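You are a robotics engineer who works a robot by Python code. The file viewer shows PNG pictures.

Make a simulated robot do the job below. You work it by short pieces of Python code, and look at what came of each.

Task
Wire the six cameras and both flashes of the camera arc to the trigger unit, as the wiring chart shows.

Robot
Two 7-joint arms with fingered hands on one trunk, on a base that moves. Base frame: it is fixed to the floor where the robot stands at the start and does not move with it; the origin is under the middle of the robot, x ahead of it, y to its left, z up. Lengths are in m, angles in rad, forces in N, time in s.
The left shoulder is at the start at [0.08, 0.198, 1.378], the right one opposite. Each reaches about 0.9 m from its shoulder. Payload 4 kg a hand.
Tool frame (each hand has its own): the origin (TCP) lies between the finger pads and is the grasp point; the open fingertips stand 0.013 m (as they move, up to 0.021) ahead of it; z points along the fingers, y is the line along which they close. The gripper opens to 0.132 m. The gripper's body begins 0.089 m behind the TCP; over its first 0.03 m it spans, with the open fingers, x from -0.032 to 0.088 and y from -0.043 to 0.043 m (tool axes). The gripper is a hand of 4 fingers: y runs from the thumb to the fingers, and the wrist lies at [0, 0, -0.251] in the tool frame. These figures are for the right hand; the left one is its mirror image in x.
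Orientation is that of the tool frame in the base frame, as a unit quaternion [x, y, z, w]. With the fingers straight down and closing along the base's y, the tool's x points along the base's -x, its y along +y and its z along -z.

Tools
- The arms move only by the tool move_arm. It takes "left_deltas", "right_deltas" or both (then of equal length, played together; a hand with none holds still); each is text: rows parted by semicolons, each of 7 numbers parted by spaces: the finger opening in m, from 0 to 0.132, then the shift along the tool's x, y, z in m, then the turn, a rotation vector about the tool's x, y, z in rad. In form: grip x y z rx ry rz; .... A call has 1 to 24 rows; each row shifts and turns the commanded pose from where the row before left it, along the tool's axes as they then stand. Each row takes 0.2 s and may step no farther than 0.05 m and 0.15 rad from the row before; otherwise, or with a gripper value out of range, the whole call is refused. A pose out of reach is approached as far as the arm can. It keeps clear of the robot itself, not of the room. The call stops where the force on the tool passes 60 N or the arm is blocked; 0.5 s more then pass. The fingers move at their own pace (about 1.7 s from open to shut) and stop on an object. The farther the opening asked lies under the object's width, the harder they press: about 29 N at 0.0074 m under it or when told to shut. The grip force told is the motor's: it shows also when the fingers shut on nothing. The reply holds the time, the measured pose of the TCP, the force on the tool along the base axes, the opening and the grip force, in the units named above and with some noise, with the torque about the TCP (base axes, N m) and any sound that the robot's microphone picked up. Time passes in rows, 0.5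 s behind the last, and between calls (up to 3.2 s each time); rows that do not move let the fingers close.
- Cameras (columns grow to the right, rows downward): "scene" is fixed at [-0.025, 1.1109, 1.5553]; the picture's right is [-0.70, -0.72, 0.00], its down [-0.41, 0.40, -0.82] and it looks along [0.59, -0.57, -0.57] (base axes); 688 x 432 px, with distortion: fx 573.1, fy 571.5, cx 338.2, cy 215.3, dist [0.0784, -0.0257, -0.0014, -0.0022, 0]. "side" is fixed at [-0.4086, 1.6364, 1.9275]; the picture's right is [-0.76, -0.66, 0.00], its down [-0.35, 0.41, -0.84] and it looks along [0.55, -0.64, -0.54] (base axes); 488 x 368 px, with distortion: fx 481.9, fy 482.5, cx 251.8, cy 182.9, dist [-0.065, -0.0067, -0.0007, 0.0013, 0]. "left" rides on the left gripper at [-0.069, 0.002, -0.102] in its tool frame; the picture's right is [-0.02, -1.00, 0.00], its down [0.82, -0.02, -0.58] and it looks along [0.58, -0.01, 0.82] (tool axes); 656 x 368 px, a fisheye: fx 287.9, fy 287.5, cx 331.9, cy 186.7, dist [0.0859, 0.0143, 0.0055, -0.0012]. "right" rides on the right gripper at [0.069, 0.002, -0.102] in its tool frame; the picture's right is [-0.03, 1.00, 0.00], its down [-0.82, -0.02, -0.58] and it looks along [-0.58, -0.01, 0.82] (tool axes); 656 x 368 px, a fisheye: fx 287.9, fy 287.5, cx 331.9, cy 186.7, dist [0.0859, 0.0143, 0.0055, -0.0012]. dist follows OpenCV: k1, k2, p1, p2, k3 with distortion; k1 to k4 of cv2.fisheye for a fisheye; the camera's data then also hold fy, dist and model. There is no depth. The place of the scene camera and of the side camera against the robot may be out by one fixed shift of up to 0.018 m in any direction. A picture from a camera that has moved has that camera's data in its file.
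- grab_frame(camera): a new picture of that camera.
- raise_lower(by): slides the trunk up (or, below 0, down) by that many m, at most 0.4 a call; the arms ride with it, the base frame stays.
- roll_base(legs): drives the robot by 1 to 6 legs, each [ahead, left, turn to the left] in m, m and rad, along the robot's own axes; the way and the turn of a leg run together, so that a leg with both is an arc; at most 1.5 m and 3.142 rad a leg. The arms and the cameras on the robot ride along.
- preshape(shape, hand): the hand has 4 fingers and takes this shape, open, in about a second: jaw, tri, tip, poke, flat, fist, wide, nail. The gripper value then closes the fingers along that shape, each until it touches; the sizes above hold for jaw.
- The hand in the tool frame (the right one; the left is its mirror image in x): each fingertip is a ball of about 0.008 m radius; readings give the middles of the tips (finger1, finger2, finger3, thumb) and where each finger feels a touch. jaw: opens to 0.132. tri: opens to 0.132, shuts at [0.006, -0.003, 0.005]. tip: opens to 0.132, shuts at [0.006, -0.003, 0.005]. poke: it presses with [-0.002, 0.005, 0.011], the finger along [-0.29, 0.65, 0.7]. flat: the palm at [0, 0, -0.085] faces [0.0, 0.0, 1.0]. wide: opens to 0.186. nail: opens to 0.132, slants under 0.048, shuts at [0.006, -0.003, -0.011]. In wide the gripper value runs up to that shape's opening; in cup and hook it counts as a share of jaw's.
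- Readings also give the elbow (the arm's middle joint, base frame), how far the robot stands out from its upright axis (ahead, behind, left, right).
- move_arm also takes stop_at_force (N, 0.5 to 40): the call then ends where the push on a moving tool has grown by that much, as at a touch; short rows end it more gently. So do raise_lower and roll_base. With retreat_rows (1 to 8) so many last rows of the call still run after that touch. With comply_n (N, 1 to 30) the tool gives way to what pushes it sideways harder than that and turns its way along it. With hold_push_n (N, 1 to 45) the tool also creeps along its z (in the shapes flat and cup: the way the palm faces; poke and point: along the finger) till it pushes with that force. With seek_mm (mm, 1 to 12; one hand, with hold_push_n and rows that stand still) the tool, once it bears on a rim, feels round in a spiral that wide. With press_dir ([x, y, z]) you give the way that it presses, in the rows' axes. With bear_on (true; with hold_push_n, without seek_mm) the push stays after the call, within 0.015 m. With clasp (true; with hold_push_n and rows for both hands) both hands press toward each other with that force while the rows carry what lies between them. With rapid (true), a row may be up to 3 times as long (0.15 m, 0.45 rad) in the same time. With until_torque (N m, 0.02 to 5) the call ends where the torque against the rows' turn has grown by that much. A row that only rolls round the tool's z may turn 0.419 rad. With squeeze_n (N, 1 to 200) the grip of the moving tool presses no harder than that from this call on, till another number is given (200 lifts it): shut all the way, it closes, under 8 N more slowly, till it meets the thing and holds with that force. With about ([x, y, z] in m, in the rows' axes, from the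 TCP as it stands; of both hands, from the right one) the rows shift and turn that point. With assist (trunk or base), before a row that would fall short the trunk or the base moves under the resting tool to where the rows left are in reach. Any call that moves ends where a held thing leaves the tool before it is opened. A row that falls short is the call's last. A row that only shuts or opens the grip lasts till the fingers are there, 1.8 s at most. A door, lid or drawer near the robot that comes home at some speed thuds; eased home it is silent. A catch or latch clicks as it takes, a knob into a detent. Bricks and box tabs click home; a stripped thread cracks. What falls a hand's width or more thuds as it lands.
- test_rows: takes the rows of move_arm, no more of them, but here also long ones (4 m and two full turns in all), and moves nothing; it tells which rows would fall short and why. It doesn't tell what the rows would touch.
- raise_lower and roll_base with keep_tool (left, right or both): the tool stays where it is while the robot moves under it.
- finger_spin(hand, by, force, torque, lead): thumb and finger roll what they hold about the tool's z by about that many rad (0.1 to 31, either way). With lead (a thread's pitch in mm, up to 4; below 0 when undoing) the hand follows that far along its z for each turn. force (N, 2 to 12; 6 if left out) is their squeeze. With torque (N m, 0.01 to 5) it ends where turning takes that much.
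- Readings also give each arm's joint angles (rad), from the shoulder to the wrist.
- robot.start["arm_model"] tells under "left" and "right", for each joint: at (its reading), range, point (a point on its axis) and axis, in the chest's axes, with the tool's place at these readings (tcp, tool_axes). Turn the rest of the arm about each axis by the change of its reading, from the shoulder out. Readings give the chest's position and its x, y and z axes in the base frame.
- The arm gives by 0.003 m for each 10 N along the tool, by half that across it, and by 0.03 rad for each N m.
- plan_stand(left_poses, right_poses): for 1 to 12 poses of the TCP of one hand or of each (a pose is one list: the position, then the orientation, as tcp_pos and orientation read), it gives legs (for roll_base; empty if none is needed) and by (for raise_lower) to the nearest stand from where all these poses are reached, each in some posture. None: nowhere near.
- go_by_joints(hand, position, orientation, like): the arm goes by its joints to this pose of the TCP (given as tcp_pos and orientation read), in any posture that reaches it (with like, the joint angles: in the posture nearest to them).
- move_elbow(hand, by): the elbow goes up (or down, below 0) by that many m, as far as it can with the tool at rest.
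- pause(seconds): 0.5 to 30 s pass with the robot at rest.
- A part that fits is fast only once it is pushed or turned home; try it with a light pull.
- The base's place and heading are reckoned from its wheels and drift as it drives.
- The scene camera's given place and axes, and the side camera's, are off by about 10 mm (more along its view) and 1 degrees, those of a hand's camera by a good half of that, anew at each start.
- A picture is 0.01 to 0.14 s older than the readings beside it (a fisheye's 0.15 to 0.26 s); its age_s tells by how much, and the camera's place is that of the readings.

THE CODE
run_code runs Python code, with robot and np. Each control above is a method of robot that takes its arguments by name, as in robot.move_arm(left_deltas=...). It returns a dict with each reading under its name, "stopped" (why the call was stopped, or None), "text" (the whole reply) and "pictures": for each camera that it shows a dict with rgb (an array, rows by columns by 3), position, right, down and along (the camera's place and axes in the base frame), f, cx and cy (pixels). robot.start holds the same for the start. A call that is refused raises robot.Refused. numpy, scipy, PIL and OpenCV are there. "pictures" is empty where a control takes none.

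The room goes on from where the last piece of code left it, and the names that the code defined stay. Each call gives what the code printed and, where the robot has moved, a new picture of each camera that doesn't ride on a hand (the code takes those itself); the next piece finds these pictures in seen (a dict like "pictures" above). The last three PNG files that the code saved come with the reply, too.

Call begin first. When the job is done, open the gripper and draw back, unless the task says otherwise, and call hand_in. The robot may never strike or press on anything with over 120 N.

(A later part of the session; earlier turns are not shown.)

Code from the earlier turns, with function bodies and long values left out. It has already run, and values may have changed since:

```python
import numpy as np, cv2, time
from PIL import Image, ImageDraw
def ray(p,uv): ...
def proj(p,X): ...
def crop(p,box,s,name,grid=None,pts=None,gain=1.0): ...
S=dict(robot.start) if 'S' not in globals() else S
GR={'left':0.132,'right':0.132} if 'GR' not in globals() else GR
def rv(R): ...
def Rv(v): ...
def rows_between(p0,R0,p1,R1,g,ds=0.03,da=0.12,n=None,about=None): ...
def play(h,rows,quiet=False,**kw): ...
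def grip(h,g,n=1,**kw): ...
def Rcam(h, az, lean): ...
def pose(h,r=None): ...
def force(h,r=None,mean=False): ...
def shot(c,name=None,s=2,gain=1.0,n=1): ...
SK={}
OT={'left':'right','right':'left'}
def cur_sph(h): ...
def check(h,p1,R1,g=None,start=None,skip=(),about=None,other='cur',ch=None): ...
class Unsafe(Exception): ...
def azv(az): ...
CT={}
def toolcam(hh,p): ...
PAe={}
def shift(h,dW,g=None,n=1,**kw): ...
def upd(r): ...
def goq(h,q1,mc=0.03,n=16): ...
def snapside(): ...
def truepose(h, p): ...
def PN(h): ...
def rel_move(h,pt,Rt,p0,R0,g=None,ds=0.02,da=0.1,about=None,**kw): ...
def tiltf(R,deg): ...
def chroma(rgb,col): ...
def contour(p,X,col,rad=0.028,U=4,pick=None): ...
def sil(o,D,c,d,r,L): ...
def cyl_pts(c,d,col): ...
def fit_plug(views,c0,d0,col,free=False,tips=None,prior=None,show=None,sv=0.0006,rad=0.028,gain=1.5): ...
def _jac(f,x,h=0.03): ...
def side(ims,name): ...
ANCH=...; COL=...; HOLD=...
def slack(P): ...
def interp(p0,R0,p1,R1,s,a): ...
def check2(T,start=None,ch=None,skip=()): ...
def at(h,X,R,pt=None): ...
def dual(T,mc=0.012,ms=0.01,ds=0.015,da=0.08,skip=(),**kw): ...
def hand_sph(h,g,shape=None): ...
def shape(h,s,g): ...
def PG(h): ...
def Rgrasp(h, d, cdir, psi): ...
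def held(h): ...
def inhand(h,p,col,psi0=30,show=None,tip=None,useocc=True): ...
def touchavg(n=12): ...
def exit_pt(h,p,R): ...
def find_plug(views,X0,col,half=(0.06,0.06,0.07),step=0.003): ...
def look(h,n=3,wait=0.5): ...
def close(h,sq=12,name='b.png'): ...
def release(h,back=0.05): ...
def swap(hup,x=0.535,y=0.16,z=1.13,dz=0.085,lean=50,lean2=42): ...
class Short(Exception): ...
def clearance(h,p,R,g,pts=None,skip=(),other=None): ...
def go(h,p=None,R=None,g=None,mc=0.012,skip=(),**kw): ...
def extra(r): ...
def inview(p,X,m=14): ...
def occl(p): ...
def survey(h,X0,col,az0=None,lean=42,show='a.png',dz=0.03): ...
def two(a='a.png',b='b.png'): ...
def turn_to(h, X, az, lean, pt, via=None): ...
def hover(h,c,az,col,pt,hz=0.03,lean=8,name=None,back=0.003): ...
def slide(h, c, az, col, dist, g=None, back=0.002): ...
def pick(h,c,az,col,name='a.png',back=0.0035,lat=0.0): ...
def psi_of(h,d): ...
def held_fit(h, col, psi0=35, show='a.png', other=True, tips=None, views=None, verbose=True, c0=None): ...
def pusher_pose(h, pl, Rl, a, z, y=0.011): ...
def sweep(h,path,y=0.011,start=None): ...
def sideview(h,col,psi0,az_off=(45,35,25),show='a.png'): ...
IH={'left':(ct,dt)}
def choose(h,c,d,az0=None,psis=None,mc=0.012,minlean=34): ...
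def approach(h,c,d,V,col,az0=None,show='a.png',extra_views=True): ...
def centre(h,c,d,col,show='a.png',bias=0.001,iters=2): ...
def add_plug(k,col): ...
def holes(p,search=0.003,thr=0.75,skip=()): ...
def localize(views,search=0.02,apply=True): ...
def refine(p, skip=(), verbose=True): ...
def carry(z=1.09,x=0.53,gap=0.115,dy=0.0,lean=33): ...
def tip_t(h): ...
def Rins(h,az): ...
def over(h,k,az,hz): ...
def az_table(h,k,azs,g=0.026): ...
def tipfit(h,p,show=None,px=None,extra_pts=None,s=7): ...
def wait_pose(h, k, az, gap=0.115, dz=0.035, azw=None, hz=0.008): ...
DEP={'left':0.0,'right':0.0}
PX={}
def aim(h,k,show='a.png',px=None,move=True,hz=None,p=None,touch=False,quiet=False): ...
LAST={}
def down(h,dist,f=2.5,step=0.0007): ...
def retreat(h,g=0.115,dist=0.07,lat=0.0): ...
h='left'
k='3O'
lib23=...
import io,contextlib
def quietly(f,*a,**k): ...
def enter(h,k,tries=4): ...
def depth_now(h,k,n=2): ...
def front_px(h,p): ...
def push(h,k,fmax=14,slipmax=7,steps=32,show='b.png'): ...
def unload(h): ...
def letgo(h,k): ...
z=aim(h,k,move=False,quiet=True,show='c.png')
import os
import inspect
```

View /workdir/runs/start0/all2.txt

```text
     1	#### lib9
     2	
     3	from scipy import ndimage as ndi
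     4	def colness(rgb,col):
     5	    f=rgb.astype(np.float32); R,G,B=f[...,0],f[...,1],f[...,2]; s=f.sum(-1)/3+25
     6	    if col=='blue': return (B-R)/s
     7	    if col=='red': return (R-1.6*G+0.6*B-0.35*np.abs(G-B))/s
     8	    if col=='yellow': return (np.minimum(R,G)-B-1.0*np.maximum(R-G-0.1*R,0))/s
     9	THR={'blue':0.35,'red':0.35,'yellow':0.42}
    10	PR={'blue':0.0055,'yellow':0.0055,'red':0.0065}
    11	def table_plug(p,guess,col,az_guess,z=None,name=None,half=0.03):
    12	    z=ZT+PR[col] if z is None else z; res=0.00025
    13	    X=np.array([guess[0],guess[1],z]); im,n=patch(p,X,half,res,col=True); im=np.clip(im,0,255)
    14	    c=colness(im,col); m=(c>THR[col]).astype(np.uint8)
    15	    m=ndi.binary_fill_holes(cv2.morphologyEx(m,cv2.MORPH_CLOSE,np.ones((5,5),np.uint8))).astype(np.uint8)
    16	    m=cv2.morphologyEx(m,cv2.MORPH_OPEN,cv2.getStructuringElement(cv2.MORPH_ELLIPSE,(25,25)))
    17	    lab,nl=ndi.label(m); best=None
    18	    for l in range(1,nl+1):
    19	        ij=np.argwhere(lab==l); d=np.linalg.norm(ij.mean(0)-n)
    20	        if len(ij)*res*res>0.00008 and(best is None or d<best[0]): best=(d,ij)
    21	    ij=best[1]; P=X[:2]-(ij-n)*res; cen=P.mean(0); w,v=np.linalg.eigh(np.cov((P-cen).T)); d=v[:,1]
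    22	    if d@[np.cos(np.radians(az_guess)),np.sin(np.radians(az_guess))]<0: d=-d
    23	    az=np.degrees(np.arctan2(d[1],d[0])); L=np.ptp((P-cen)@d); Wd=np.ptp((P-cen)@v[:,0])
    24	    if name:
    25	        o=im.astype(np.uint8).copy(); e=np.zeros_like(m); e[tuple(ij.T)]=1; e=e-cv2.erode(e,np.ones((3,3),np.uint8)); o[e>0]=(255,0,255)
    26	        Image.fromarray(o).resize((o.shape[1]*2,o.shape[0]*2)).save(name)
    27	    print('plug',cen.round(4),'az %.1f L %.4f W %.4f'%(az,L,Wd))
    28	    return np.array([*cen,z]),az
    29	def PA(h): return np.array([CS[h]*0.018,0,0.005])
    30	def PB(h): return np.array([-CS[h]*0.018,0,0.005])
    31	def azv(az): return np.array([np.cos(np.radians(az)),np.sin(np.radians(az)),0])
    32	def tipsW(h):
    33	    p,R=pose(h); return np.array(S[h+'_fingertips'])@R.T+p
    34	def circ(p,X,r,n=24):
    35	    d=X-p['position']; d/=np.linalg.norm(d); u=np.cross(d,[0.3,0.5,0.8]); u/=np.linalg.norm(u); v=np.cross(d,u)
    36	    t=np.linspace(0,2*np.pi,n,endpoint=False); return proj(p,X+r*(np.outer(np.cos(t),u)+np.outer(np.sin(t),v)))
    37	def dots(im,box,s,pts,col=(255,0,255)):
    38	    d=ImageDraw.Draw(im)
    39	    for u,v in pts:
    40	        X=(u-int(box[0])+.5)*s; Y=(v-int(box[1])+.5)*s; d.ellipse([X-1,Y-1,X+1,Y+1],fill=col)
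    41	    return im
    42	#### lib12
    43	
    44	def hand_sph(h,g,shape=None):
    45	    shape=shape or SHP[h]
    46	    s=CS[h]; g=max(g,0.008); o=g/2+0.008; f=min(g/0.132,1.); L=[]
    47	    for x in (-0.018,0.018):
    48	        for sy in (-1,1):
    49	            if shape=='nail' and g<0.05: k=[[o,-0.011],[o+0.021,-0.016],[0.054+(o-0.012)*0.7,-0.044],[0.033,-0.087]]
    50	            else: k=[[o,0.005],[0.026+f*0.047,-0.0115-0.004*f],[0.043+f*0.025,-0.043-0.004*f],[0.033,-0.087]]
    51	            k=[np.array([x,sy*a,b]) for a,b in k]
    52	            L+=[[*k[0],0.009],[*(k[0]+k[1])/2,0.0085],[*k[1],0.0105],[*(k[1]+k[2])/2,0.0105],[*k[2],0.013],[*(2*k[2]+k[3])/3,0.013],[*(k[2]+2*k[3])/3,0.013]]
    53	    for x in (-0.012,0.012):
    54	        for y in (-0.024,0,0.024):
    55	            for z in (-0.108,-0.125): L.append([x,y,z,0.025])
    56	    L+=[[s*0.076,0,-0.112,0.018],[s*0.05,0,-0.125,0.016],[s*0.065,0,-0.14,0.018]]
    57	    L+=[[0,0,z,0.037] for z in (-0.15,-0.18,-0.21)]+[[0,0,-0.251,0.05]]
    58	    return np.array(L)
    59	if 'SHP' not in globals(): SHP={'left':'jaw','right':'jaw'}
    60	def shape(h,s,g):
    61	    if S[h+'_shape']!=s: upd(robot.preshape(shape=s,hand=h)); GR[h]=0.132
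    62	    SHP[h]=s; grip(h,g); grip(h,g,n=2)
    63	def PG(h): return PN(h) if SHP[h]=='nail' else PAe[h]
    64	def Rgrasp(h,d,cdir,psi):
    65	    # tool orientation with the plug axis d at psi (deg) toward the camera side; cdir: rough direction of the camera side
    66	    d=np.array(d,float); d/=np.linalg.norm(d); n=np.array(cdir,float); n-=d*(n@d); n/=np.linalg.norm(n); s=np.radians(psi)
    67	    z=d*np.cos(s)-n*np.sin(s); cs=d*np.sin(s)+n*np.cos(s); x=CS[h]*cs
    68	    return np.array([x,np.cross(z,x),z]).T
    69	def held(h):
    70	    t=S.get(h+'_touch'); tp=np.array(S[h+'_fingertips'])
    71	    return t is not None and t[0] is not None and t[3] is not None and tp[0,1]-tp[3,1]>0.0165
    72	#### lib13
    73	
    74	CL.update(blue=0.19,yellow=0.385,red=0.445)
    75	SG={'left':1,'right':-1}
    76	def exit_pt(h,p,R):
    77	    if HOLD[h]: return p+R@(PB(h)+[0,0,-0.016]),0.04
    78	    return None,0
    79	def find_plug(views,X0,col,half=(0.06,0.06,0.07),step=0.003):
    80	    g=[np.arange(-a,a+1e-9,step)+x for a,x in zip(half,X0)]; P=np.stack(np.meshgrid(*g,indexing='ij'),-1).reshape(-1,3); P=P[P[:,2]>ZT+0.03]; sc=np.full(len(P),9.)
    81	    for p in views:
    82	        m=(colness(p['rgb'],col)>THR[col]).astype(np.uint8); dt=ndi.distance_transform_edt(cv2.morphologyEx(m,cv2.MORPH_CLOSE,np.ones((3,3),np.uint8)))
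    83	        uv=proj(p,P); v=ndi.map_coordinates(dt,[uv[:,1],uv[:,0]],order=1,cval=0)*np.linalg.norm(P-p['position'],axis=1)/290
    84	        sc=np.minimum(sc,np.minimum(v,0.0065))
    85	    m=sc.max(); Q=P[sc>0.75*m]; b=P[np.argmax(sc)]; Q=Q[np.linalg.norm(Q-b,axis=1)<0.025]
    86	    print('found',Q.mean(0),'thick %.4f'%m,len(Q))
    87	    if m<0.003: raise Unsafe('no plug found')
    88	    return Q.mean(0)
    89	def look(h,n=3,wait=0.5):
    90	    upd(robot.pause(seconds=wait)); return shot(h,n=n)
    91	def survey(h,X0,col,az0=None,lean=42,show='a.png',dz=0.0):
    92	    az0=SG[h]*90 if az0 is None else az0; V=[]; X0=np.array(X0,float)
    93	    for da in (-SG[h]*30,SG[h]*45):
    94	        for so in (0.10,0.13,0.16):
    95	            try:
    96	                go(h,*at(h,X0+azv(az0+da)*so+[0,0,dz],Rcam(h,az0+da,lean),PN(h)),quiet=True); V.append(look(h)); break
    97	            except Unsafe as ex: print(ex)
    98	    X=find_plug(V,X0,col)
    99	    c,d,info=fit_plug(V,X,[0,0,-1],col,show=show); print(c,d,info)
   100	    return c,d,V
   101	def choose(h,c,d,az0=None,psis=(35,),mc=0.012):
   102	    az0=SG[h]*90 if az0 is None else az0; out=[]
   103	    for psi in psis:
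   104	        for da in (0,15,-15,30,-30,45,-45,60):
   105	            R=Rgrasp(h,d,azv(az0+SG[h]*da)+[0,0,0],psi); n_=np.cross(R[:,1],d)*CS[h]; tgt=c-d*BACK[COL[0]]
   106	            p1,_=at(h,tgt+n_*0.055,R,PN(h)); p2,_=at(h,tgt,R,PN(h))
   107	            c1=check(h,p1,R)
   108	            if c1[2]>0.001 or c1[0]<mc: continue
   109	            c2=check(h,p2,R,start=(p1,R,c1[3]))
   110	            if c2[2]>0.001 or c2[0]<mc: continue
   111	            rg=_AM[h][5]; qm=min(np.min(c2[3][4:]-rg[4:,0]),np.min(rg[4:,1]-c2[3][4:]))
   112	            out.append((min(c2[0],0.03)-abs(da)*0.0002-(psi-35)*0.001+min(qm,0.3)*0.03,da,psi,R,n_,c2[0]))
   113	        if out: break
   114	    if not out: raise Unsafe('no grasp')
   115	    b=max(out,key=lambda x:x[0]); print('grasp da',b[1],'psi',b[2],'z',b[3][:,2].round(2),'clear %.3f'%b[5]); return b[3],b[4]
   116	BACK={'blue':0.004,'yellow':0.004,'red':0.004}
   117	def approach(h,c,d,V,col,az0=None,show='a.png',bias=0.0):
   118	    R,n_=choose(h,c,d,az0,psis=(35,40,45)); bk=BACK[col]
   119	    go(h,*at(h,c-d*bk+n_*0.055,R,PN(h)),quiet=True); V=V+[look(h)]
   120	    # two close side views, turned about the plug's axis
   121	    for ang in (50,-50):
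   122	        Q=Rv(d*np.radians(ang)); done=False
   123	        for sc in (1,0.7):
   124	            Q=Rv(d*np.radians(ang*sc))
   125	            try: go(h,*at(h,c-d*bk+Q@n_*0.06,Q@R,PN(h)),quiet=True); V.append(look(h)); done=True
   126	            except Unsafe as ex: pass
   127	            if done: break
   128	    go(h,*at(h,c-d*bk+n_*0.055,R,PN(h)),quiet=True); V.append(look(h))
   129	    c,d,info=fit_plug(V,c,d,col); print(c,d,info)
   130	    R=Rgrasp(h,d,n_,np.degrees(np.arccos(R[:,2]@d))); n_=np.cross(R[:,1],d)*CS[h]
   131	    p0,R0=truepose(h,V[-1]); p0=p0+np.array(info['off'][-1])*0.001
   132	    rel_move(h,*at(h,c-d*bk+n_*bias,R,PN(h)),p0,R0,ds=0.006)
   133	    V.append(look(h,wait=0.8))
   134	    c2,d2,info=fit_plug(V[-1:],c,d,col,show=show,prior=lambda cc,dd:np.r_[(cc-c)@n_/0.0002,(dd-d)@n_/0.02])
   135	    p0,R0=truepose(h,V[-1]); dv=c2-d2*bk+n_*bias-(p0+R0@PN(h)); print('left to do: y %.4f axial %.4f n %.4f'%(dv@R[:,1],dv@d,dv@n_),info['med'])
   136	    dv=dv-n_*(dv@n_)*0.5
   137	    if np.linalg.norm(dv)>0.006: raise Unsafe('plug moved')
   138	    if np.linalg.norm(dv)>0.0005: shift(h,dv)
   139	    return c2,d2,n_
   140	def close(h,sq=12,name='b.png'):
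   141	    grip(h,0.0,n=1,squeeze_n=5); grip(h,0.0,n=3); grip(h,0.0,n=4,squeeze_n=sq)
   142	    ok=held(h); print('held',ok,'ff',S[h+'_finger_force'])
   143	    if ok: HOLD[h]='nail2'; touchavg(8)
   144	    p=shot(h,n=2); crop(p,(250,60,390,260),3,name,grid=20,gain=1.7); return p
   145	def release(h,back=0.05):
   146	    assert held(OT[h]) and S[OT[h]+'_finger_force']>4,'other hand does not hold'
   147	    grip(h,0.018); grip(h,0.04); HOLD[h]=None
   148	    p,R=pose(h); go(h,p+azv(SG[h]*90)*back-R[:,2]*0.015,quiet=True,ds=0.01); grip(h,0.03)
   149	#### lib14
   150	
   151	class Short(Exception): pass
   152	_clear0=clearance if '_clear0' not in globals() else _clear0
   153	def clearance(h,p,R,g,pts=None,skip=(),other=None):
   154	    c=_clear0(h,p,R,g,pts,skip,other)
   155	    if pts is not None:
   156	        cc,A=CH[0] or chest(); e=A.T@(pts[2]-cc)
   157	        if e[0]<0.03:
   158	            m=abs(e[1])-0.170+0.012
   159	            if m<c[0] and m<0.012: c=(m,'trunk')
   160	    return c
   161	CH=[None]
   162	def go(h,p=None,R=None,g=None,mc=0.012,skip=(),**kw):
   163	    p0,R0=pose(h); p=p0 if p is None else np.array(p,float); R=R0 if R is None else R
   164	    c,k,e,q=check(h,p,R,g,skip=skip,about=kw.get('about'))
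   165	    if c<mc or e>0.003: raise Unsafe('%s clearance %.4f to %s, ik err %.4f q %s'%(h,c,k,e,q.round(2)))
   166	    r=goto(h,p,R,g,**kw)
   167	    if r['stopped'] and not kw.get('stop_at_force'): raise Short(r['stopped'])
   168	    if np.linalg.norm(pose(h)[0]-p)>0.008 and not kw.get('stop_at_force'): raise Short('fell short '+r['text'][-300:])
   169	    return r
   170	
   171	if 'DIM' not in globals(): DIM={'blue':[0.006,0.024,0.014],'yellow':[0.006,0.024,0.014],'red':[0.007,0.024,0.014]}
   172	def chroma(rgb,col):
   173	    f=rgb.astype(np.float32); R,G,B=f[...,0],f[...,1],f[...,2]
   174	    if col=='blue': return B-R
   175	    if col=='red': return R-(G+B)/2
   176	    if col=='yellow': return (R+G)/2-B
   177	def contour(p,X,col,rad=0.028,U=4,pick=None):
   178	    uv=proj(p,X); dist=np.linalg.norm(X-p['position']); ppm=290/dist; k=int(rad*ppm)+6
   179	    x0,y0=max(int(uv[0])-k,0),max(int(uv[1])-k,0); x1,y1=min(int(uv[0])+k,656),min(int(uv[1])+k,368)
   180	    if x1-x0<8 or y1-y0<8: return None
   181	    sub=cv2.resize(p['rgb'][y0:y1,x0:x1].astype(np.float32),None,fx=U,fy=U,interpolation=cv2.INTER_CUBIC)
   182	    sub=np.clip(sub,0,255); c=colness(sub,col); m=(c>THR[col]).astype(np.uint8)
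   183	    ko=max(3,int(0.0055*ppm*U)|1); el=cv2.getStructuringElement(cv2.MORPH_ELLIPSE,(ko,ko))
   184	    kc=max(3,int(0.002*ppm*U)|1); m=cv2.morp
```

View /workdir/runs/start0/all3.txt

```text
     1	#### lib18
     2	
     3	def choose(h,c,d,az0=None,psis=None,mc=0.012,minlean=34):
     4	    az0=SG[h]*90 if az0 is None else az0; out=[]
     5	    for da in (0,15,-15,30,-30,45,-45,60):
     6	        for psi in range(35,76,5):
     7	            R=Rgrasp(h,d,azv(az0+SG[h]*da),psi); n_=np.cross(R[:,1],d)*CS[h]; tgt=c-d*BACK[COL[0]]
     8	            u=R.T@np.array([0,0,1.]); lean=np.degrees(np.arctan2(CS[h]*-u[0],-u[2])); roll=np.degrees(np.arcsin(u[1]))
     9	            if lean<minlean: continue
    10	            p1,_=at(h,tgt+n_*0.055,R,PN(h)); p2,_=at(h,tgt,R,PN(h))
    11	            c1=check(h,p1,R)
    12	            if c1[2]>0.001 or c1[0]<mc: continue
    13	            c2=check(h,p2,R,start=(p1,R,c1[3]))
    14	            if c2[2]>0.001 or c2[0]<mc: continue
    15	            rg=_AM[h][5]; qm=min(np.min(c2[3][4:]-rg[4:,0]),np.min(rg[4:,1]-c2[3][4:]))
    16	            out.append((min(c2[0],0.03)-abs(da)*0.0002-(psi-35)*0.001-max(abs(roll)-6,0)*0.004+min(qm,0.3)*0.03,da,psi,R,n_,c2[0],lean,roll)); break
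    17	    if not out: raise Unsafe('no grasp')
    18	    b=max(out,key=lambda x:x[0]); print('grasp da',b[1],'psi',b[2],'lean %.0f roll %.0f'%b[6:8],'clear %.3f'%b[5]); return b[3],b[4]
    19	BIAS={'left':0.0005,'right':0.002}
    20	def approach(h,c,d,V,col,az0=None,show='a.png',extra_views=True):
    21	    bias=BIAS[h]; R,n_=choose(h,c,d,az0); bk=BACK[col]; psi=np.degrees(np.arccos(R[:,2]@d)); V=list(V)
    22	    go(h,*at(h,c-d*bk+n_*0.07,R,PN(h)),quiet=True)
    23	    if extra_views:
    24	        for ang in (45,-45):
    25	            for sc in (1,0.7):
    26	                Q=Rv(d*np.radians(ang*sc))
    27	                try: go(h,*at(h,c-d*bk+Q@n_*0.07,Q@R,PN(h)),quiet=True); V.append(look(h)); break
    28	                except Unsafe as ex: pass
    29	    go(h,*at(h,c-d*bk+n_*0.06,R,PN(h)),quiet=True,g=0.044); V.append(look(h))
    30	    c,d,info=fit_plug(V,c,d,col); print(c,d,info['med'],info['off'])
    31	    R=Rgrasp(h,d,n_,psi); n_=np.cross(R[:,1],d)*CS[h]
    32	    p0,R0=truepose(h,V[-1]); p0=p0+np.array(info['off'][-1])*0.001
    33	    c1=check(h,*at(h,c-d*bk,R,PN(h)))
    34	    if c1[0]<0.008 or c1[2]>0.002: raise Unsafe('final approach '+str(c1[:3]))
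    35	    rel_move(h,*at(h,c-d*bk+n_*bias,R,PN(h)),p0,R0,ds=0.006); grip(h,0.03)
    36	    return centre(h,c,d,col,show,bias)
    37	def centre(h,c,d,col,show='a.png',bias=0.001,iters=3):
    38	    bk=BACK[col]; cs=c.copy()
    39	    for it in range(iters):
    40	        W=[look(h,wait=0.8)]; vo=shot(OT[h],n=3)
    41	        if inview(vo,c): W.append(vo)
    42	        p0,R0=truepose(h,W[0]); n_=np.cross(R0[:,1],d)*CS[h]; n_/=np.linalg.norm(n_); d0=d.copy(); c1=c.copy()
    43	        c,d,info=fit_plug(W,c,d,col,show=show,prior=lambda cc,dd:np.r_[(dd-d0)/0.03])
    44	        moved=(c-cs)@n_
    45	        if abs(moved)<0.004 and len(W)==1:
    46	            c,d,info=fit_plug(W,c,d,col,show=show,prior=lambda cc,dd:np.r_[(dd-d0)/0.03,(cc-cs)@n_/0.0005])
    47	        dv=c-d*bk+n_*bias-(p0+np.array(info['off'][0])*0.001+R0@PN(h))
    48	        print('to do: y %.4f axial %.4f n %.4f | plug moved n %.4f | psi %.0f'%(dv@R0[:,1],dv@d,dv@n_,moved,np.degrees(np.arccos(R0[:,2]@d))),info['med'],info['off'])
    49	        if np.linalg.norm(dv)>0.008: raise Unsafe('plug moved')
    50	        if np.linalg.norm(dv)>0.0005: shift(h,dv,n=int(np.linalg.norm(dv)/0.004)+1)
    51	        if abs(dv@n_)<0.0012 and np.linalg.norm(dv)<0.0025: break
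    52	    IH[h]=(PN(h)+R0.T@(d*bk-n_*bias),R0.T@d)
    53	    return c,d,n_
    54	#### lib19
    55	
    56	def centre(h,c,d,col,show='a.png',bias=0.001,iters=2):
    57	    bk=BACK[col]; cs=c.copy()
    58	    for it in range(iters):
    59	        W=[look(h,wait=0.8)]
    60	        p0,R0=truepose(h,W[0]); n_=np.cross(R0[:,1],d)*CS[h]; n_/=np.linalg.norm(n_); d0=d.copy()
    61	        c,d,info=fit_plug(W,c,d,col,show=show,prior=lambda cc,dd:np.r_[(dd-d0)/0.02,(cc-cs)@n_/0.0001],sv=0.0002)
    62	        dv=c-d*bk+n_*bias-(p0+np.array(info['off'][0])*0.001+R0@PN(h))
    63	        print('to do: y %.4f axial %.4f n %.4f | psi %.0f'%(dv@R0[:,1],dv@d,dv@n_,np.degrees(np.arccos(R0[:,2]@d))),info['med'])
    64	        if np.linalg.norm(dv)>0.008: raise Unsafe('plug moved')
    65	        dv=dv-0.5*n_*(dv@n_)
    66	        if np.linalg.norm(dv)>0.0005: shift(h,dv,n=int(np.linalg.norm(dv)/0.004)+1)
    67	        if np.linalg.norm(dv)<0.0025: break
    68	    IH[h]=(PN(h)+R0.T@(d*bk-n_*bias),R0.T@d)
    69	    return c,d,n_
    70	#### lib20
    71	
    72	if 'PLUG' not in globals(): PLUG={}
    73	def add_plug(k,col):
    74	    PLUG[k]=col; OB['p'+k]=('cyl',SK[k][:2],DIM[col][0]+0.0003,SK[k][2]+DIM[col][1]); OB['r'+k]=('cyl',SK[k][:2],0.004,SK[k][2]+DIM[col][1]+0.013)
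    75	def holes(p,search=0.003,thr=0.75,skip=()):
    76	    out={}
    77	    for k in SK:
    78	        if k in PLUG or k in skip: continue
    79	        f=find_hole(p,SK[k],RAD(k),search)
    80	        if f and f[1]>thr and f[2]>8: out[k]=f
    81	    return out
    82	def localize(views,search=0.02,apply=True):
    83	    obs=[]
    84	    for p in views:
    85	        p=cal(p)
    86	        for k in SK:
    87	            if k in PLUG: continue
    88	            c=(SK[k]-p['position'])@camR(p)
    89	            if c[2]<0.3*np.linalg.norm(c) or (p['position'][2]-SK[k][2])<0.25*np.linalg.norm(c): continue
    90	            res=0.0005; ro=RAD(k)+0.003; im,n=patch(p,SK[k],search+ro,res); kk=int(ro/res); g=np.arange(-kk,kk+1)*res; rr=np.hypot(*np.meshgrid(g,g))
    91	            T=(1/(1+np.exp(-(rr-RAD(k))/0.0005))).astype(np.float32); M=cv2.matchTemplate(im,T,cv2.TM_CCOEFF_NORMED)
    92	            m=int(search/res)-2; c0=n-kk; obs.append(np.clip(M[c0-m:c0+m+1,c0-m:c0+m+1]-0.55,0,1))
    93	    tot=sum(ndi.maximum_filter(o,7) for o in obs); tot=ndi.gaussian_filter(tot,1.5); i,j=np.unravel_index(np.argmax(tot),tot.shape); d=np.array([-(i-m)*res,-(j-m)*res,0])
    94	    OD['t']=OD['t']-d; print('coarse shift',(-d).round(4),'score %.2f'%tot.max())
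    95	    for s_ in (0.005,0.003):
    96	        A=[];B=[]
    97	        for p in views:
    98	            for k,f in holes(cal(p),s_).items(): A.append(f[3][:2]); B.append(SK[k][:2])
    99	        A=np.array(A);B=np.array(B)
   100	        if len(A)<2: print('few holes',len(A)); return len(A)
   101	        cen=B.mean(0)
   102	        def res_(x): return np.r_[((A-cen)@Rz(x[2])[:2,:2].T+cen+x[:2]-B).ravel()/0.001,x[2]/0.01]
   103	        x=least_squares(res_,np.zeros(3),loss='soft_l1',x_scale=0.001).x; e=res_(x)[:-1]
   104	        c3=np.r_[cen,0]; OD['t']=Rz(x[2])@(OD['t']-c3)+c3+np.r_[x[:2],0]; OD['th']+=x[2]
   105	    print('holes',len(A),'rms mm %.2f'%np.sqrt(np.mean(e**2)),'base',base()); return len(A)
   106	def refine(p,skip=(),verbose=True):
   107	    # camera pose from the sockets that it sees, with the reported pose as a prior
   108	    q=cal(p); d=np.zeros(6)
   109	    for s_ in (0.004,0.002):
   110	        H=holes(nudge(q,d),s_,skip=skip); ks=list(H)
   111	        if not ks: print('no holes'); return q,{}
   112	        X=np.array([SK[k] for k in ks]); U=np.array([H[k][0] for k in ks])
   113	        f=lambda x:np.r_[(proj(nudge(q,x),X)-U).ravel()/0.25,x[:3]/0.0009,x[3:]/0.003]
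   114	        d=least_squares(f,d,loss='soft_l1',x_scale=0.001).x
   115	    e=np.linalg.norm(proj(nudge(q,d),X)-U,axis=1)
   116	    if verbose: print(p['cam'],'sees',ks,'err',e.round(2),'nudge',(d*1000).round(1))
   117	    return nudge(q,d),H
   118	def carry(z=1.09,x=0.53,gap=0.115,dy=0.0,lean=33):
   119	    return {h:at(h,rel(x,dy+SG[h]*gap/2,z),Rcam(h,SG[h]*95,lean),PN(h)) for h in ('left','right')}
   120	
   121	def tip_t(h): return IH[h][0]+IH[h][1]*(DIM[COL[0]][1]/2+DIM[COL[0]][2])
   122	def Rins(h,az):
   123	    dt=IH[h][1]; R=Rcam(h,az,psi_of(h,dt)); v=R@dt; w=np.cross(v,[0,0,-1.]); s=np.linalg.norm(w)
   124	    return R if s<1e-9 else Rv(w/s*np.arcsin(s))@R
   125	def over(h,k,az,hz):
   126	    R=Rins(h,az); return SK[k]+[0,0,hz]-R@tip_t(h),R
   127	def az_table(h,k,azs,g=0.026):
   128	    ch=chest(); Lp=DIM[COL[0]][2]; out=[]
   129	    for az in azs:
   130	        p,R=over(h,k,az,-Lp); q,e=ik(h,p,R,jq(h),ch,it=150)
   131	        own=k if k[0]=='F' else ('trig' if k[0]=='T' else 'cam'+k[0]); pts=fk(h,q,ch)[2]
   132	        c=clearance(h,p,R,g,pts,skip=(own,)+tuple('cam'+n for n in '123456'))
   133	        c2=clearance(h,p,R,g,None,skip=[o for o in OB if not(o==own o
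```

```python
h='left';k='3O'
unload(h); print(force(h,mean=True),S['left_finger_force'],S['left_touch'],held(h))
a=look('left',n=4); b=shot('right',n=4)
crop(a,(0,0,656,368),2,'a.png',grid=50,gain=1.4); crop(b,(0,0,656,368),2,'b.png',grid=50,gain=1.4)
print(pose('left'),pose('right'),IH, PN('left'),PAe, CT)
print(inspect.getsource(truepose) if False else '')
```

```text
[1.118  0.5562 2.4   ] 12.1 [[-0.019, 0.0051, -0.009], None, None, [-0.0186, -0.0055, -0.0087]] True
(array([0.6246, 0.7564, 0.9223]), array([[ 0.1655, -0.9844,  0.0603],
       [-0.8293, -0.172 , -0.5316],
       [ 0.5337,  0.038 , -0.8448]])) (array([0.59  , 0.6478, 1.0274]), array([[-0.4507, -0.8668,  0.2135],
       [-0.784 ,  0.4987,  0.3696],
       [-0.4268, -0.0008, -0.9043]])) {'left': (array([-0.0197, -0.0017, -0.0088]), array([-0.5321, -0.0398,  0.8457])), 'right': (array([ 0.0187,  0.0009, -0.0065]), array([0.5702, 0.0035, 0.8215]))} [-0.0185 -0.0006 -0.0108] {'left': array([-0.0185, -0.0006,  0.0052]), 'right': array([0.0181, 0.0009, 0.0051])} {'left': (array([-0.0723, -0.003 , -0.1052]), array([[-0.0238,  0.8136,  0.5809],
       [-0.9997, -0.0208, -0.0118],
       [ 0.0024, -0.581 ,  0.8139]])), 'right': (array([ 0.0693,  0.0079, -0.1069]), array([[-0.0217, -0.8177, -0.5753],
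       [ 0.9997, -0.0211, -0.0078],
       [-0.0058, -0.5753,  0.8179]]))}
at 747 s; pictures: scene, side, a.png, b.png
```

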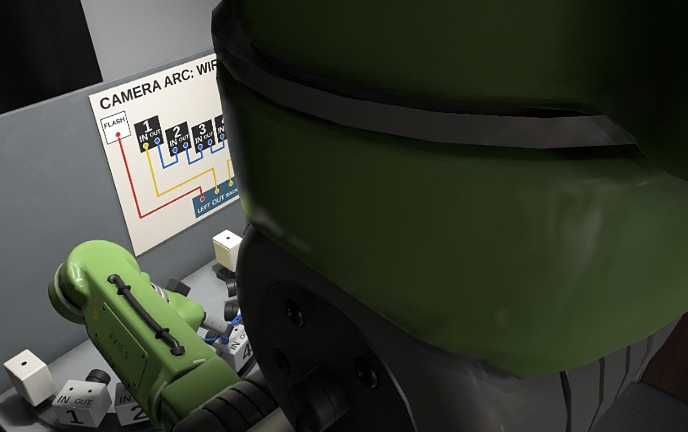

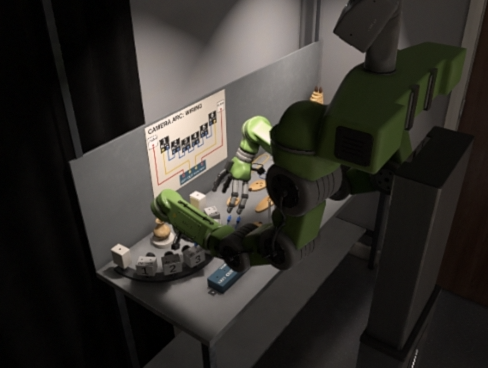

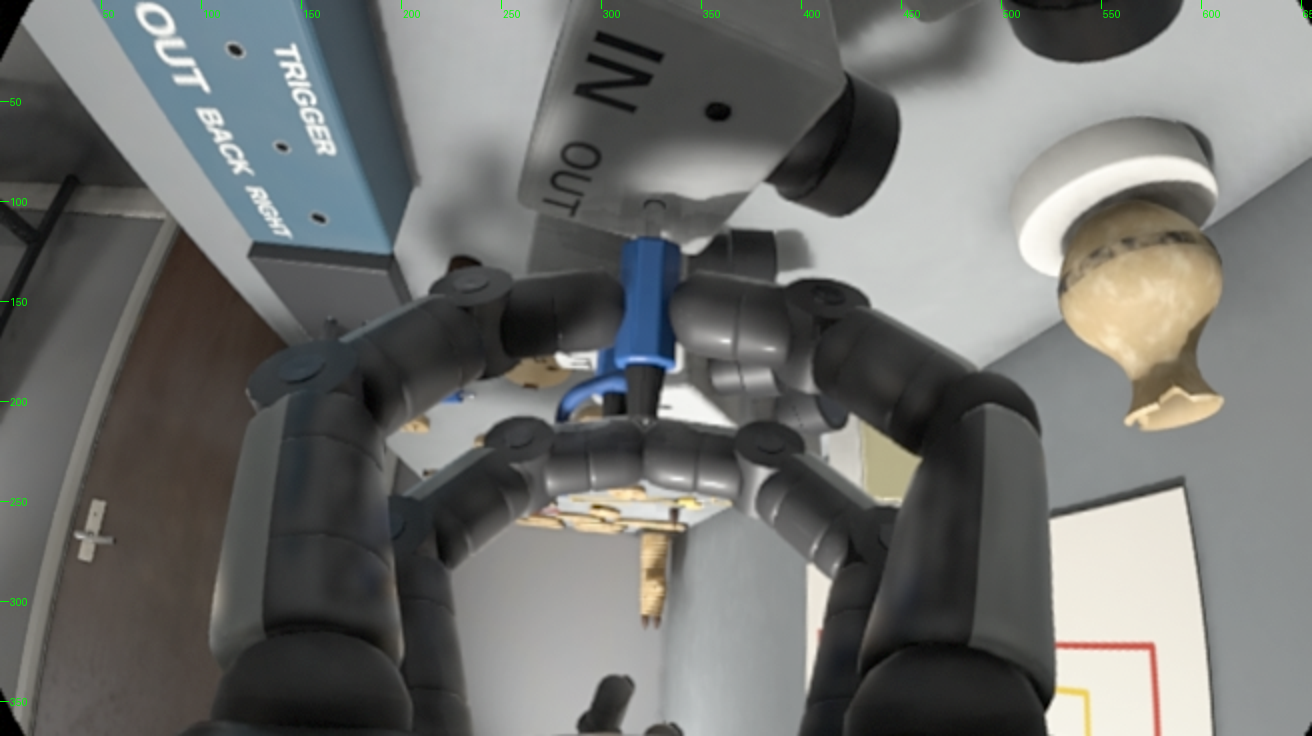

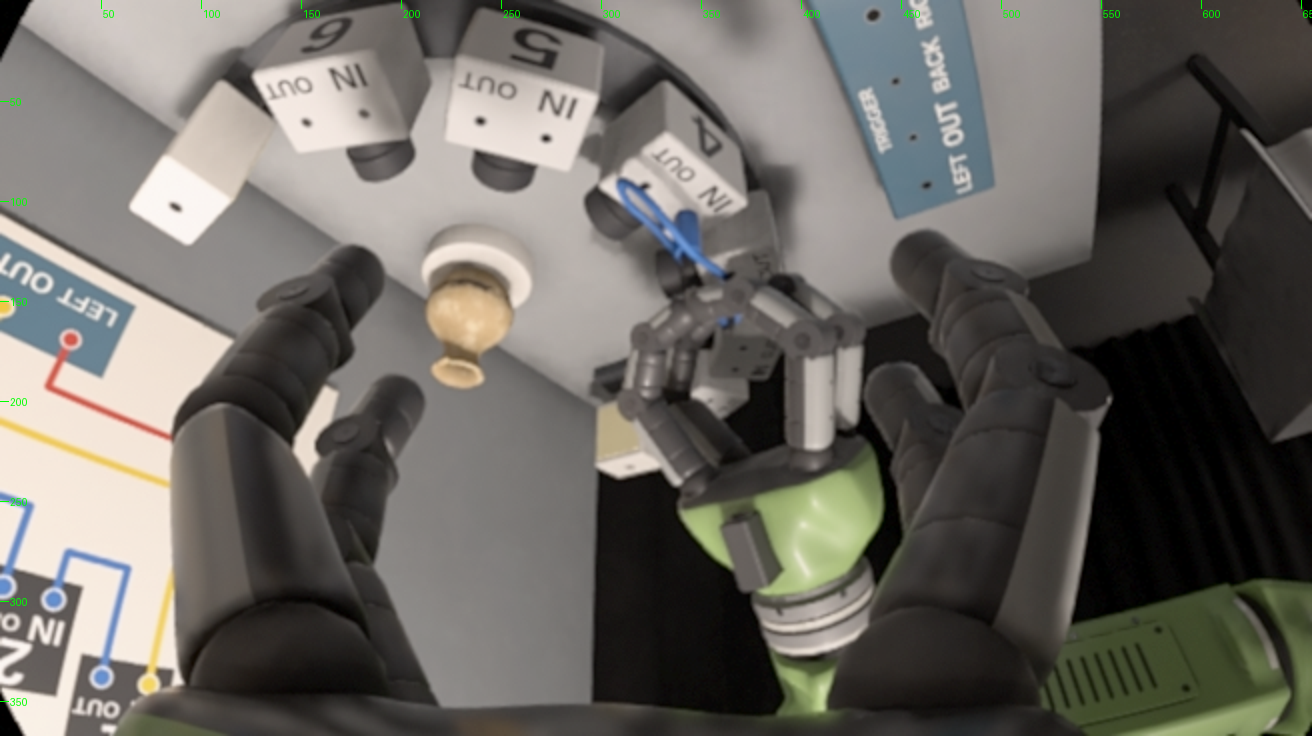

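```python
src='''
def los_clear(cam,Xs,C,r):
    m=9
    for X in Xs:
        v=X-cam; L=np.linalg.norm(v); v=v/L; t=np.clip((C-cam)@v,0,L); m=min(m,(np.linalg.norm(cam+t[:,None]*v-C,axis=1)-r).min())
    return m
def viewpose(o,Xs,azc,els=(15,25,35),dists=(0.11,0.13,0.15,0.18),daz=(0,-15,15),mc=0.015,g=None,top=1,azs=range(-180,180,20),leans=(-60,-45,-30,-15,0,15,30,45)):
    Xs=np.atleast_2d(Xs); X=Xs.mean(0); g=GR[o] if g is None else g; tc=toolcam(o,PIC0); L=hand_sph(o,g)[:28]; oth=cur_sph(OT[o]); p0,R0=pose(o); cand=[]
    for da in daz:
        for el in els:
            for ds in dists:
                cam=X+ds*(np.cos(np.radians(el))*azv(azc+da)+[0,0,np.sin(np.radians(el))])
                if los_clear(cam,Xs,*oth)<0.0: continue
                for az in azs:
                    for ln in leans:
                        R=Rcam(o,az,ln); p=cam-R@CT[o][0]; Xt=(Xs-p)@R
                        if not all(inview(tc,x,30) for x in Xt): continue
                        if los_clear(CT[o][0],Xt,L[:,:3],L[:,3])<0.004: continue
                        cand.append((ds+el*0.001+abs(da)*0.001+0.012*np.linalg.norm(rv(R0.T@R)),da,el,ds,az,ln,p,R))
    cand.sort(key=lambda x:x[0]); out=[]; n=0
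    for c in cand:
        if clearance(o,c[6],c[7],g,None,(),oth)[0]<mc: continue
        n+=1
        if n>150: break
        k=check(o,c[6],c[7],g)
        if k[0]<mc or k[2]>0.002: continue
        print('view',c[1:6],'clear %.3f %s'%k[:2]); out.append((c[6],c[7]))
        if len(out)>=top: break
    if not out: raise Unsafe('no view (%d cands, %d tried)'%(len(cand),n))
    return out[0]
'''
open('lib24.py','w').write(src); exec(src); PIC0=a
t0=time.time()
Xs=[SK['3O']+[0,0,0.002],SK['3O']+[0,0,0.012]]
vp=viewpose('right',Xs,200,top=4); print(time.time()-t0,vp)
```

```text
Traceback (most recent call last):
  File "code96", line 35, in <module>
    vp=viewpose('right',Xs,200,top=4); print(time.time()-t0,vp)
Unsafe: no view (109 cands, 0 tried)
at 747 s; pictures: none, as the robot has not moved
```

```python
for azc in (200,220,170):
  for g in (0.115,0.01):
    t0=time.time()
    try: vp=viewpose('right',Xs,azc,top=3,g=g,els=(10,20,30,40),dists=(0.15,0.18,0.21,0.24),leans=(-75,-60,-45,-30,-15,0,15,30,45,60)); print(azc,g,time.time()-t0)
    except Unsafe as e: print(azc,g,e)
```

```text
view (0, 10, 0.24, -140, 45) clear 0.015 other
view (0, 10, 0.24, -160, 45) clear 0.021 rod2
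view (0, 10, 0.24, -160, 60) clear 0.019 rod1
200 0.115 0.8839595317840576
view (0, 10, 0.21, 160, 45) clear 0.018 rod2
view (0, 10, 0.21, 160, 60) clear 0.016 rod2
view (-15, 10, 0.21, 140, 30) clear 0.019 trig
200 0.01 0.9778070449829102
view (15, 20, 0.21, -120, 45) clear 0.015 rod1
view (0, 20, 0.24, -120, 15) clear 0.015 rod1
view (-15, 10, 0.24, -140, 45) clear 0.017 rod1
220 0.115 1.8340985774993896
view (15, 20, 0.18, -160, 60) clear 0.017 other
view (0, 20, 0.21, -120, 15) clear 0.017 other
view (0, 20, 0.21, -140, 15) clear 0.016 cam4
220 0.01 1.0243780612945557
view (15, 10, 0.24, -160, 45) clear 0.018 other
view (15, 10, 0.24, -180, 60) clear 0.022 other
view (0, 20, 0.24, 120, 15) clear 0.016 other
170 0.115 5.0046398639678955
view (0, 20, 0.21, 120, 15) clear 0.018 other
view (0, 20, 0.21, 120, 0) clear 0.016 trig
view (15, 10, 0.21, 140, 30) clear 0.019 trig
170 0.01 3.685002565383911
at 747 s; pictures: none, as the robot has not moved
```

```python
grip('right',0.01)
go('right',*at('right',[0.50,0.72,1.03],Rcam('right',-160,30),PN('right')),quiet=True)
vp=viewpose('right',Xs,195,g=0.01,els=(8,14,20),dists=(0.17,0.19,0.21),leans=(-15,0,15,30,45,60),azs=range(-180,180,10))
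go('right',*vp,quiet=True,ds=0.02)
b=look('right',n=6); uv=proj(b,SK['3O']+[0,0,0.02]); print(uv)
crop(b,(0,0,656,368),2,'b.png',grid=50,gain=1.4)
crop(b,(uv[0]-60,uv[1]-60,uv[0]+60,uv[1]+60),7,'a.png',grid=10,gain=1.7,pts=proj(b,SK['3O']+np.outer([0,0.01,0.034,0.044],[0,0,1])))
```

```text
view (0, 14, 0.19, 150, 60) clear 0.017 other
[571.0684 101.2761]
at 754 s; pictures: scene, side, b.png, a.png
```

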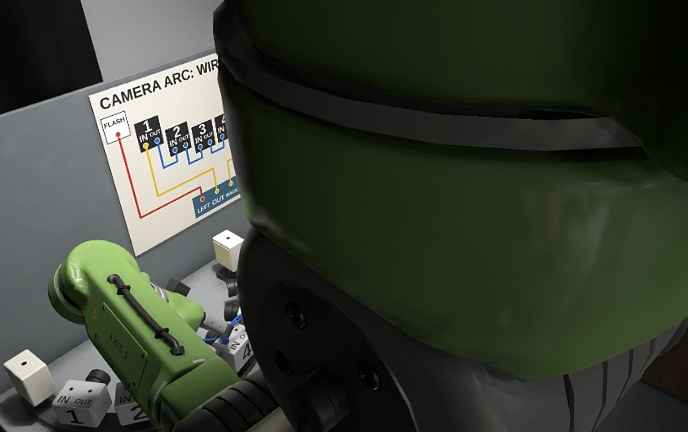

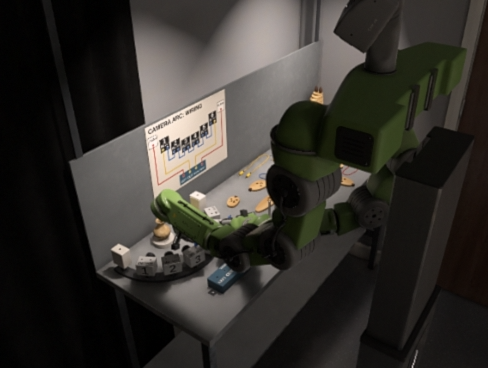

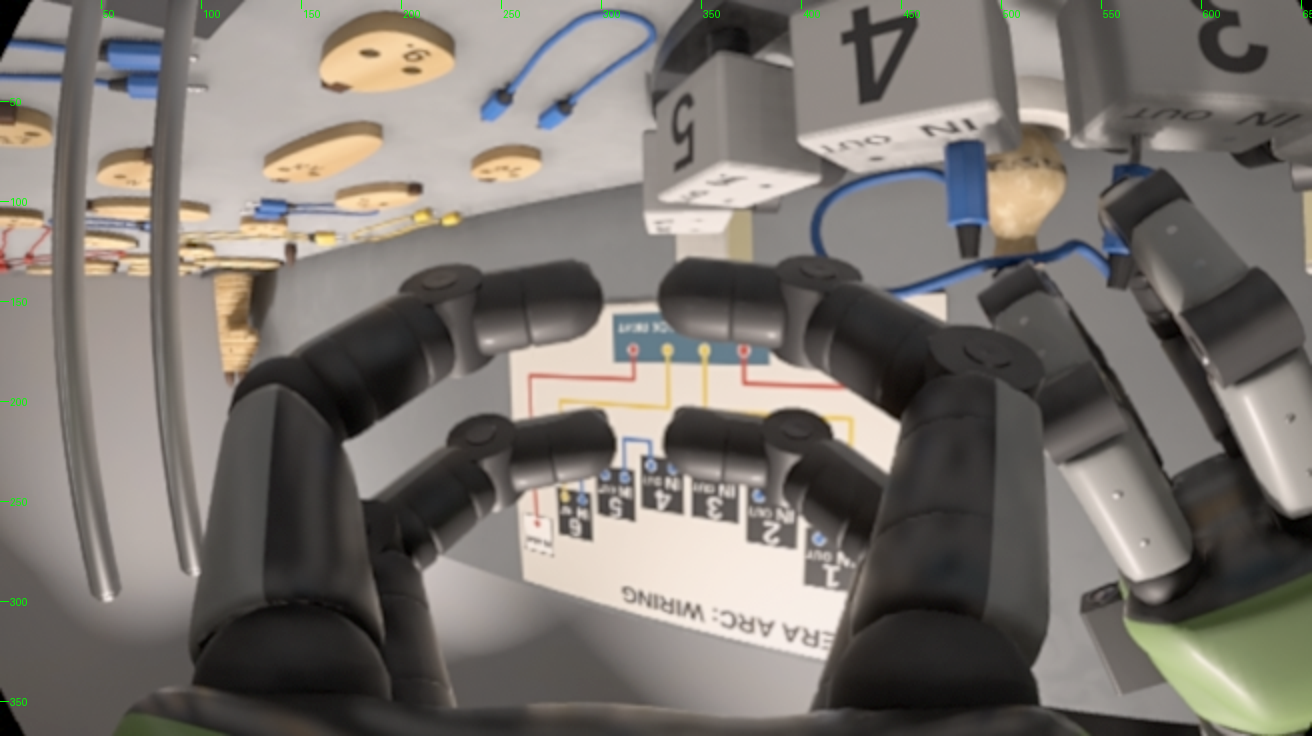

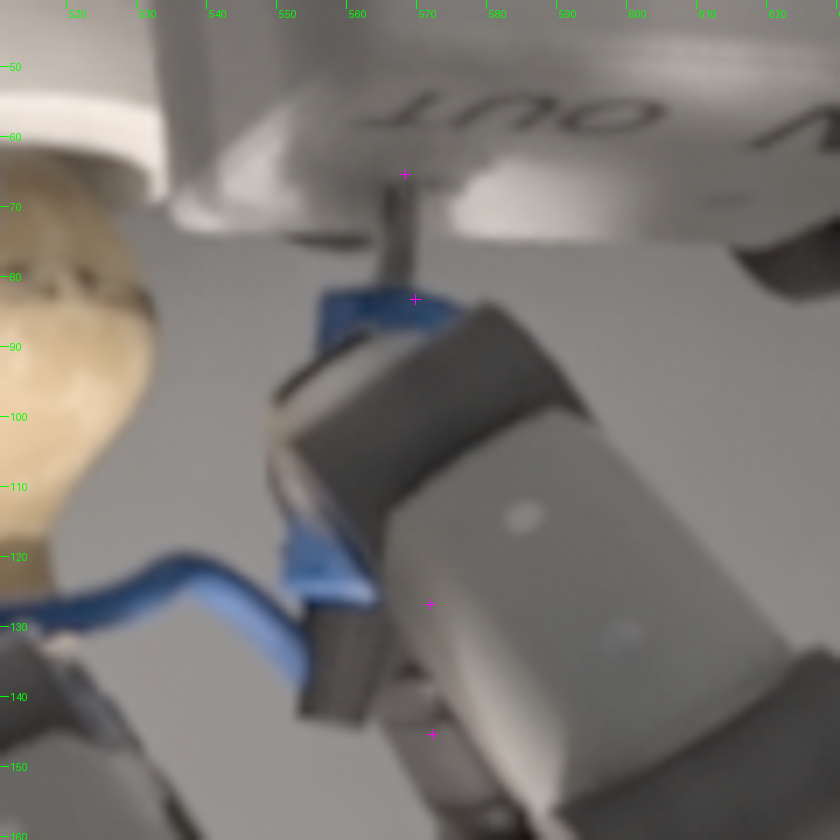

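```python
a=look('left',n=6); qa,H=refine(a)
crop(a,(290,85,360,225),6,'a.png',grid=10,gain=1.8)
n1=np.cross(ray(b,[567.5,68]),ray(b,[557.5,143.5])); n2=np.cross(ray(qa,[326.7,104]),ray(qa,[321.3,205]))
d=np.cross(n1,n2); d/=np.linalg.norm(d); d*=-np.sign(d[2]); p0,R0=truepose('left',qa)
print('axis',d,np.degrees(d[:2]),'psi',psi_of('left',R0.T@d),'pinch-socket',p0+R0@PN('left')-SK['3O'],R0.T@d)
```

```text
left sees ['3I', 'TO', 'TB', 'TR'] err [0.05 0.12 0.24 0.12] nudge [ 0.  -0.1  0.4 -0.5 -1.1 -3.1]
axis [-0.0402  0.1687 -0.9848] [-2.3048  9.6663] psi 42.22440903127893 pinch-socket [ 0.0003 -0.0022  0.0244] [-0.6718 -0.0254  0.7403]
at 755 s; pictures: scene, side, a.png
```

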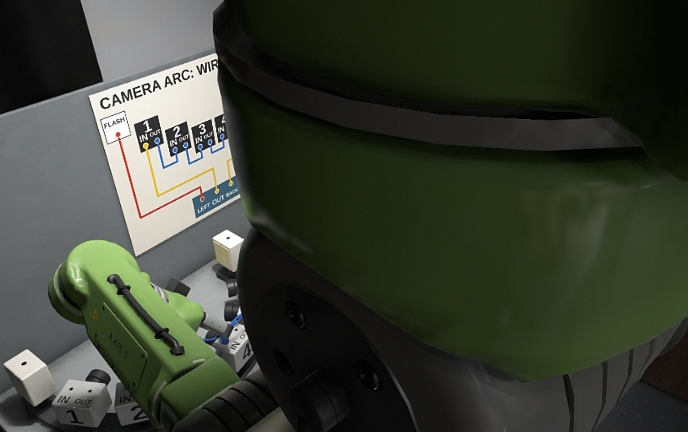

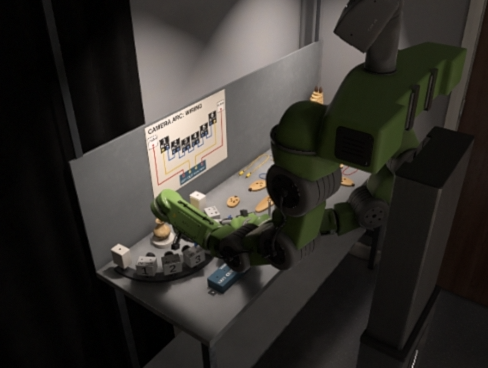

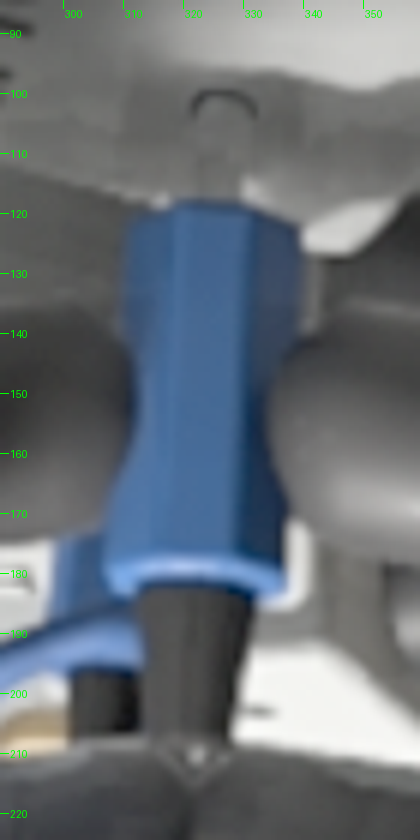

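```python
h='left';k='3O'
IH[h]=(R0.T@(SK[k]-d*0.022-p0),R0.T@d); print(IH[h])
w=np.cross(d,[0,0,-1.]); Q=Rv(w/np.linalg.norm(w)*np.arcsin(np.linalg.norm(w)))
p1=SK[k]+Q@(p0-SK[k]); R1=Q@R0
print(check(h,p1,R1,skip=('cam3','p4I','r4I'))[:3], clearance(h,p1-[0,0,0.01],R1,0.026,None))
rel_move(h,p1,R1,p0,R0,ds=0.002,da=0.025,about=R0.T@(SK[k]-p0),stop_at_force=4) if False else play(h,rows_between(p0,R0,p1,R1,GR[h],n=8,about=R0.T@(SK[k]-p0)),stop_at_force=4)
upd(robot.pause(seconds=0.6)); print(force(h,mean=True),S['left_finger_force'])
def sidepic(o,k,name='a.png',s=6,n=4,r=55):
    b=shot(o,n=n); uv=proj(b,SK[k]+[0,0,0.02])
    return crop(b,(uv[0]-r,uv[1]-r,uv[0]+r,uv[1]+r),s,name,grid=10,gain=1.7,pts=proj(b,SK[k]+np.outer([0,0.01,0.024,0.034,0.044],[0,0,1]))),b
im,b=sidepic('right',k,None); a=shot(h,n=4); side([im,crop(a,(290,85,360,225),4.7,None,grid=10,gain=1.8)],'a.png')
```

```text
(array([-0.0186, -0.001 , -0.0076]), array([-0.6718, -0.0254,  0.7403]))
(np.float64(0.01897538550061991), 'other', np.float64(1.8376023836489414e-05)) (np.float64(0.0056251909429830445), 'cam3')
[ 1.5283 -0.1963  2.52  ] 11.9
at 757 s; pictures: scene, side, a.png
```

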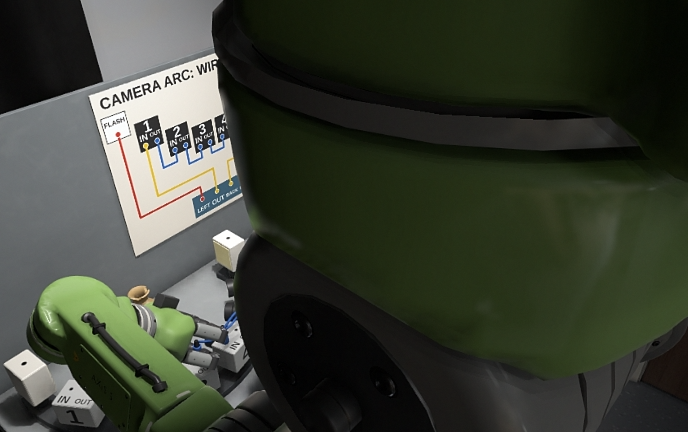

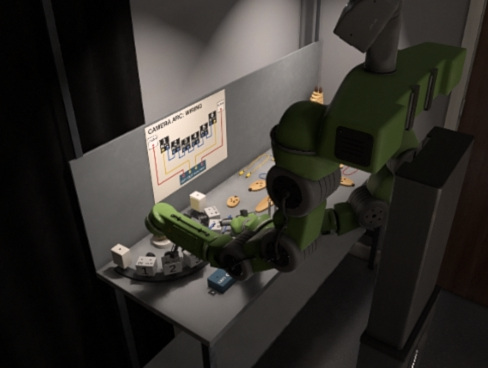

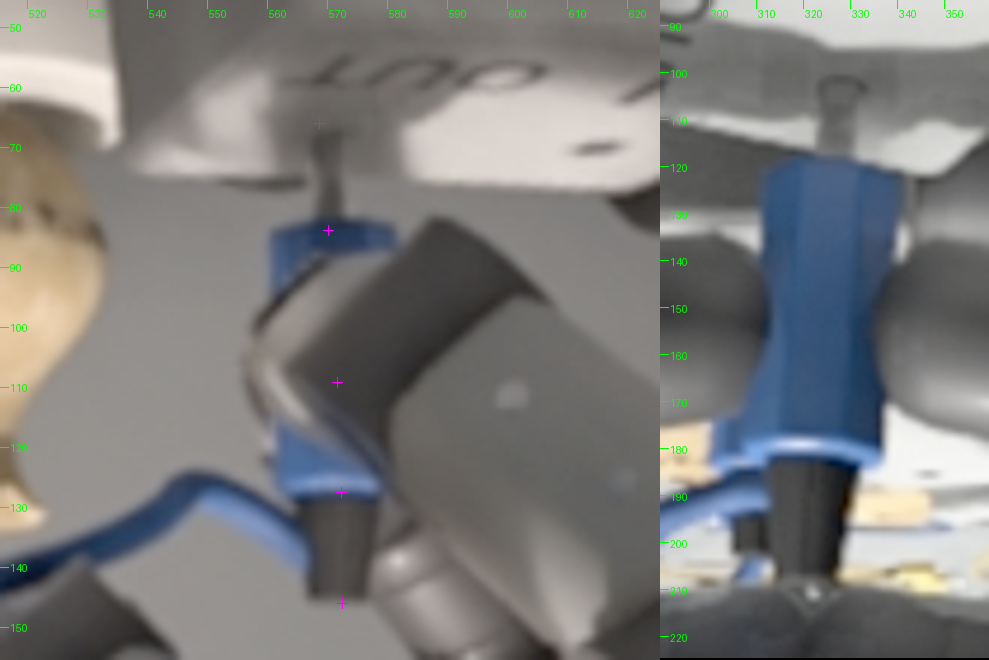

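```python
res=push(h,k)
im,b=sidepic('right',k,None); side([im,Image.open('b.png')],'a.png'); os.remove('b.png')
```

```text
['heard: snap']
push 3.6/0.2 2.6/0.1 2.6/0.2 4.3/0.5 5.4/0.8 6.2/0.9 7.3/1.4 7.6/1.4 9.0/1.8 10.0/2.2 8.7/2.4 8.1/2.4* 8.4/3.2 9.1/3.2 10.4/3.7 12.5/4.2 14.0/4.6 | force snap True F [-1.  -0.3 14. ] ff 11.6 depth -0.0154 [[-0.0199, 0.0049, -0.0077], None, None, [-0.0198, -0.0059, -0.0089]]
at 773 s; pictures: scene, side, a.png
```

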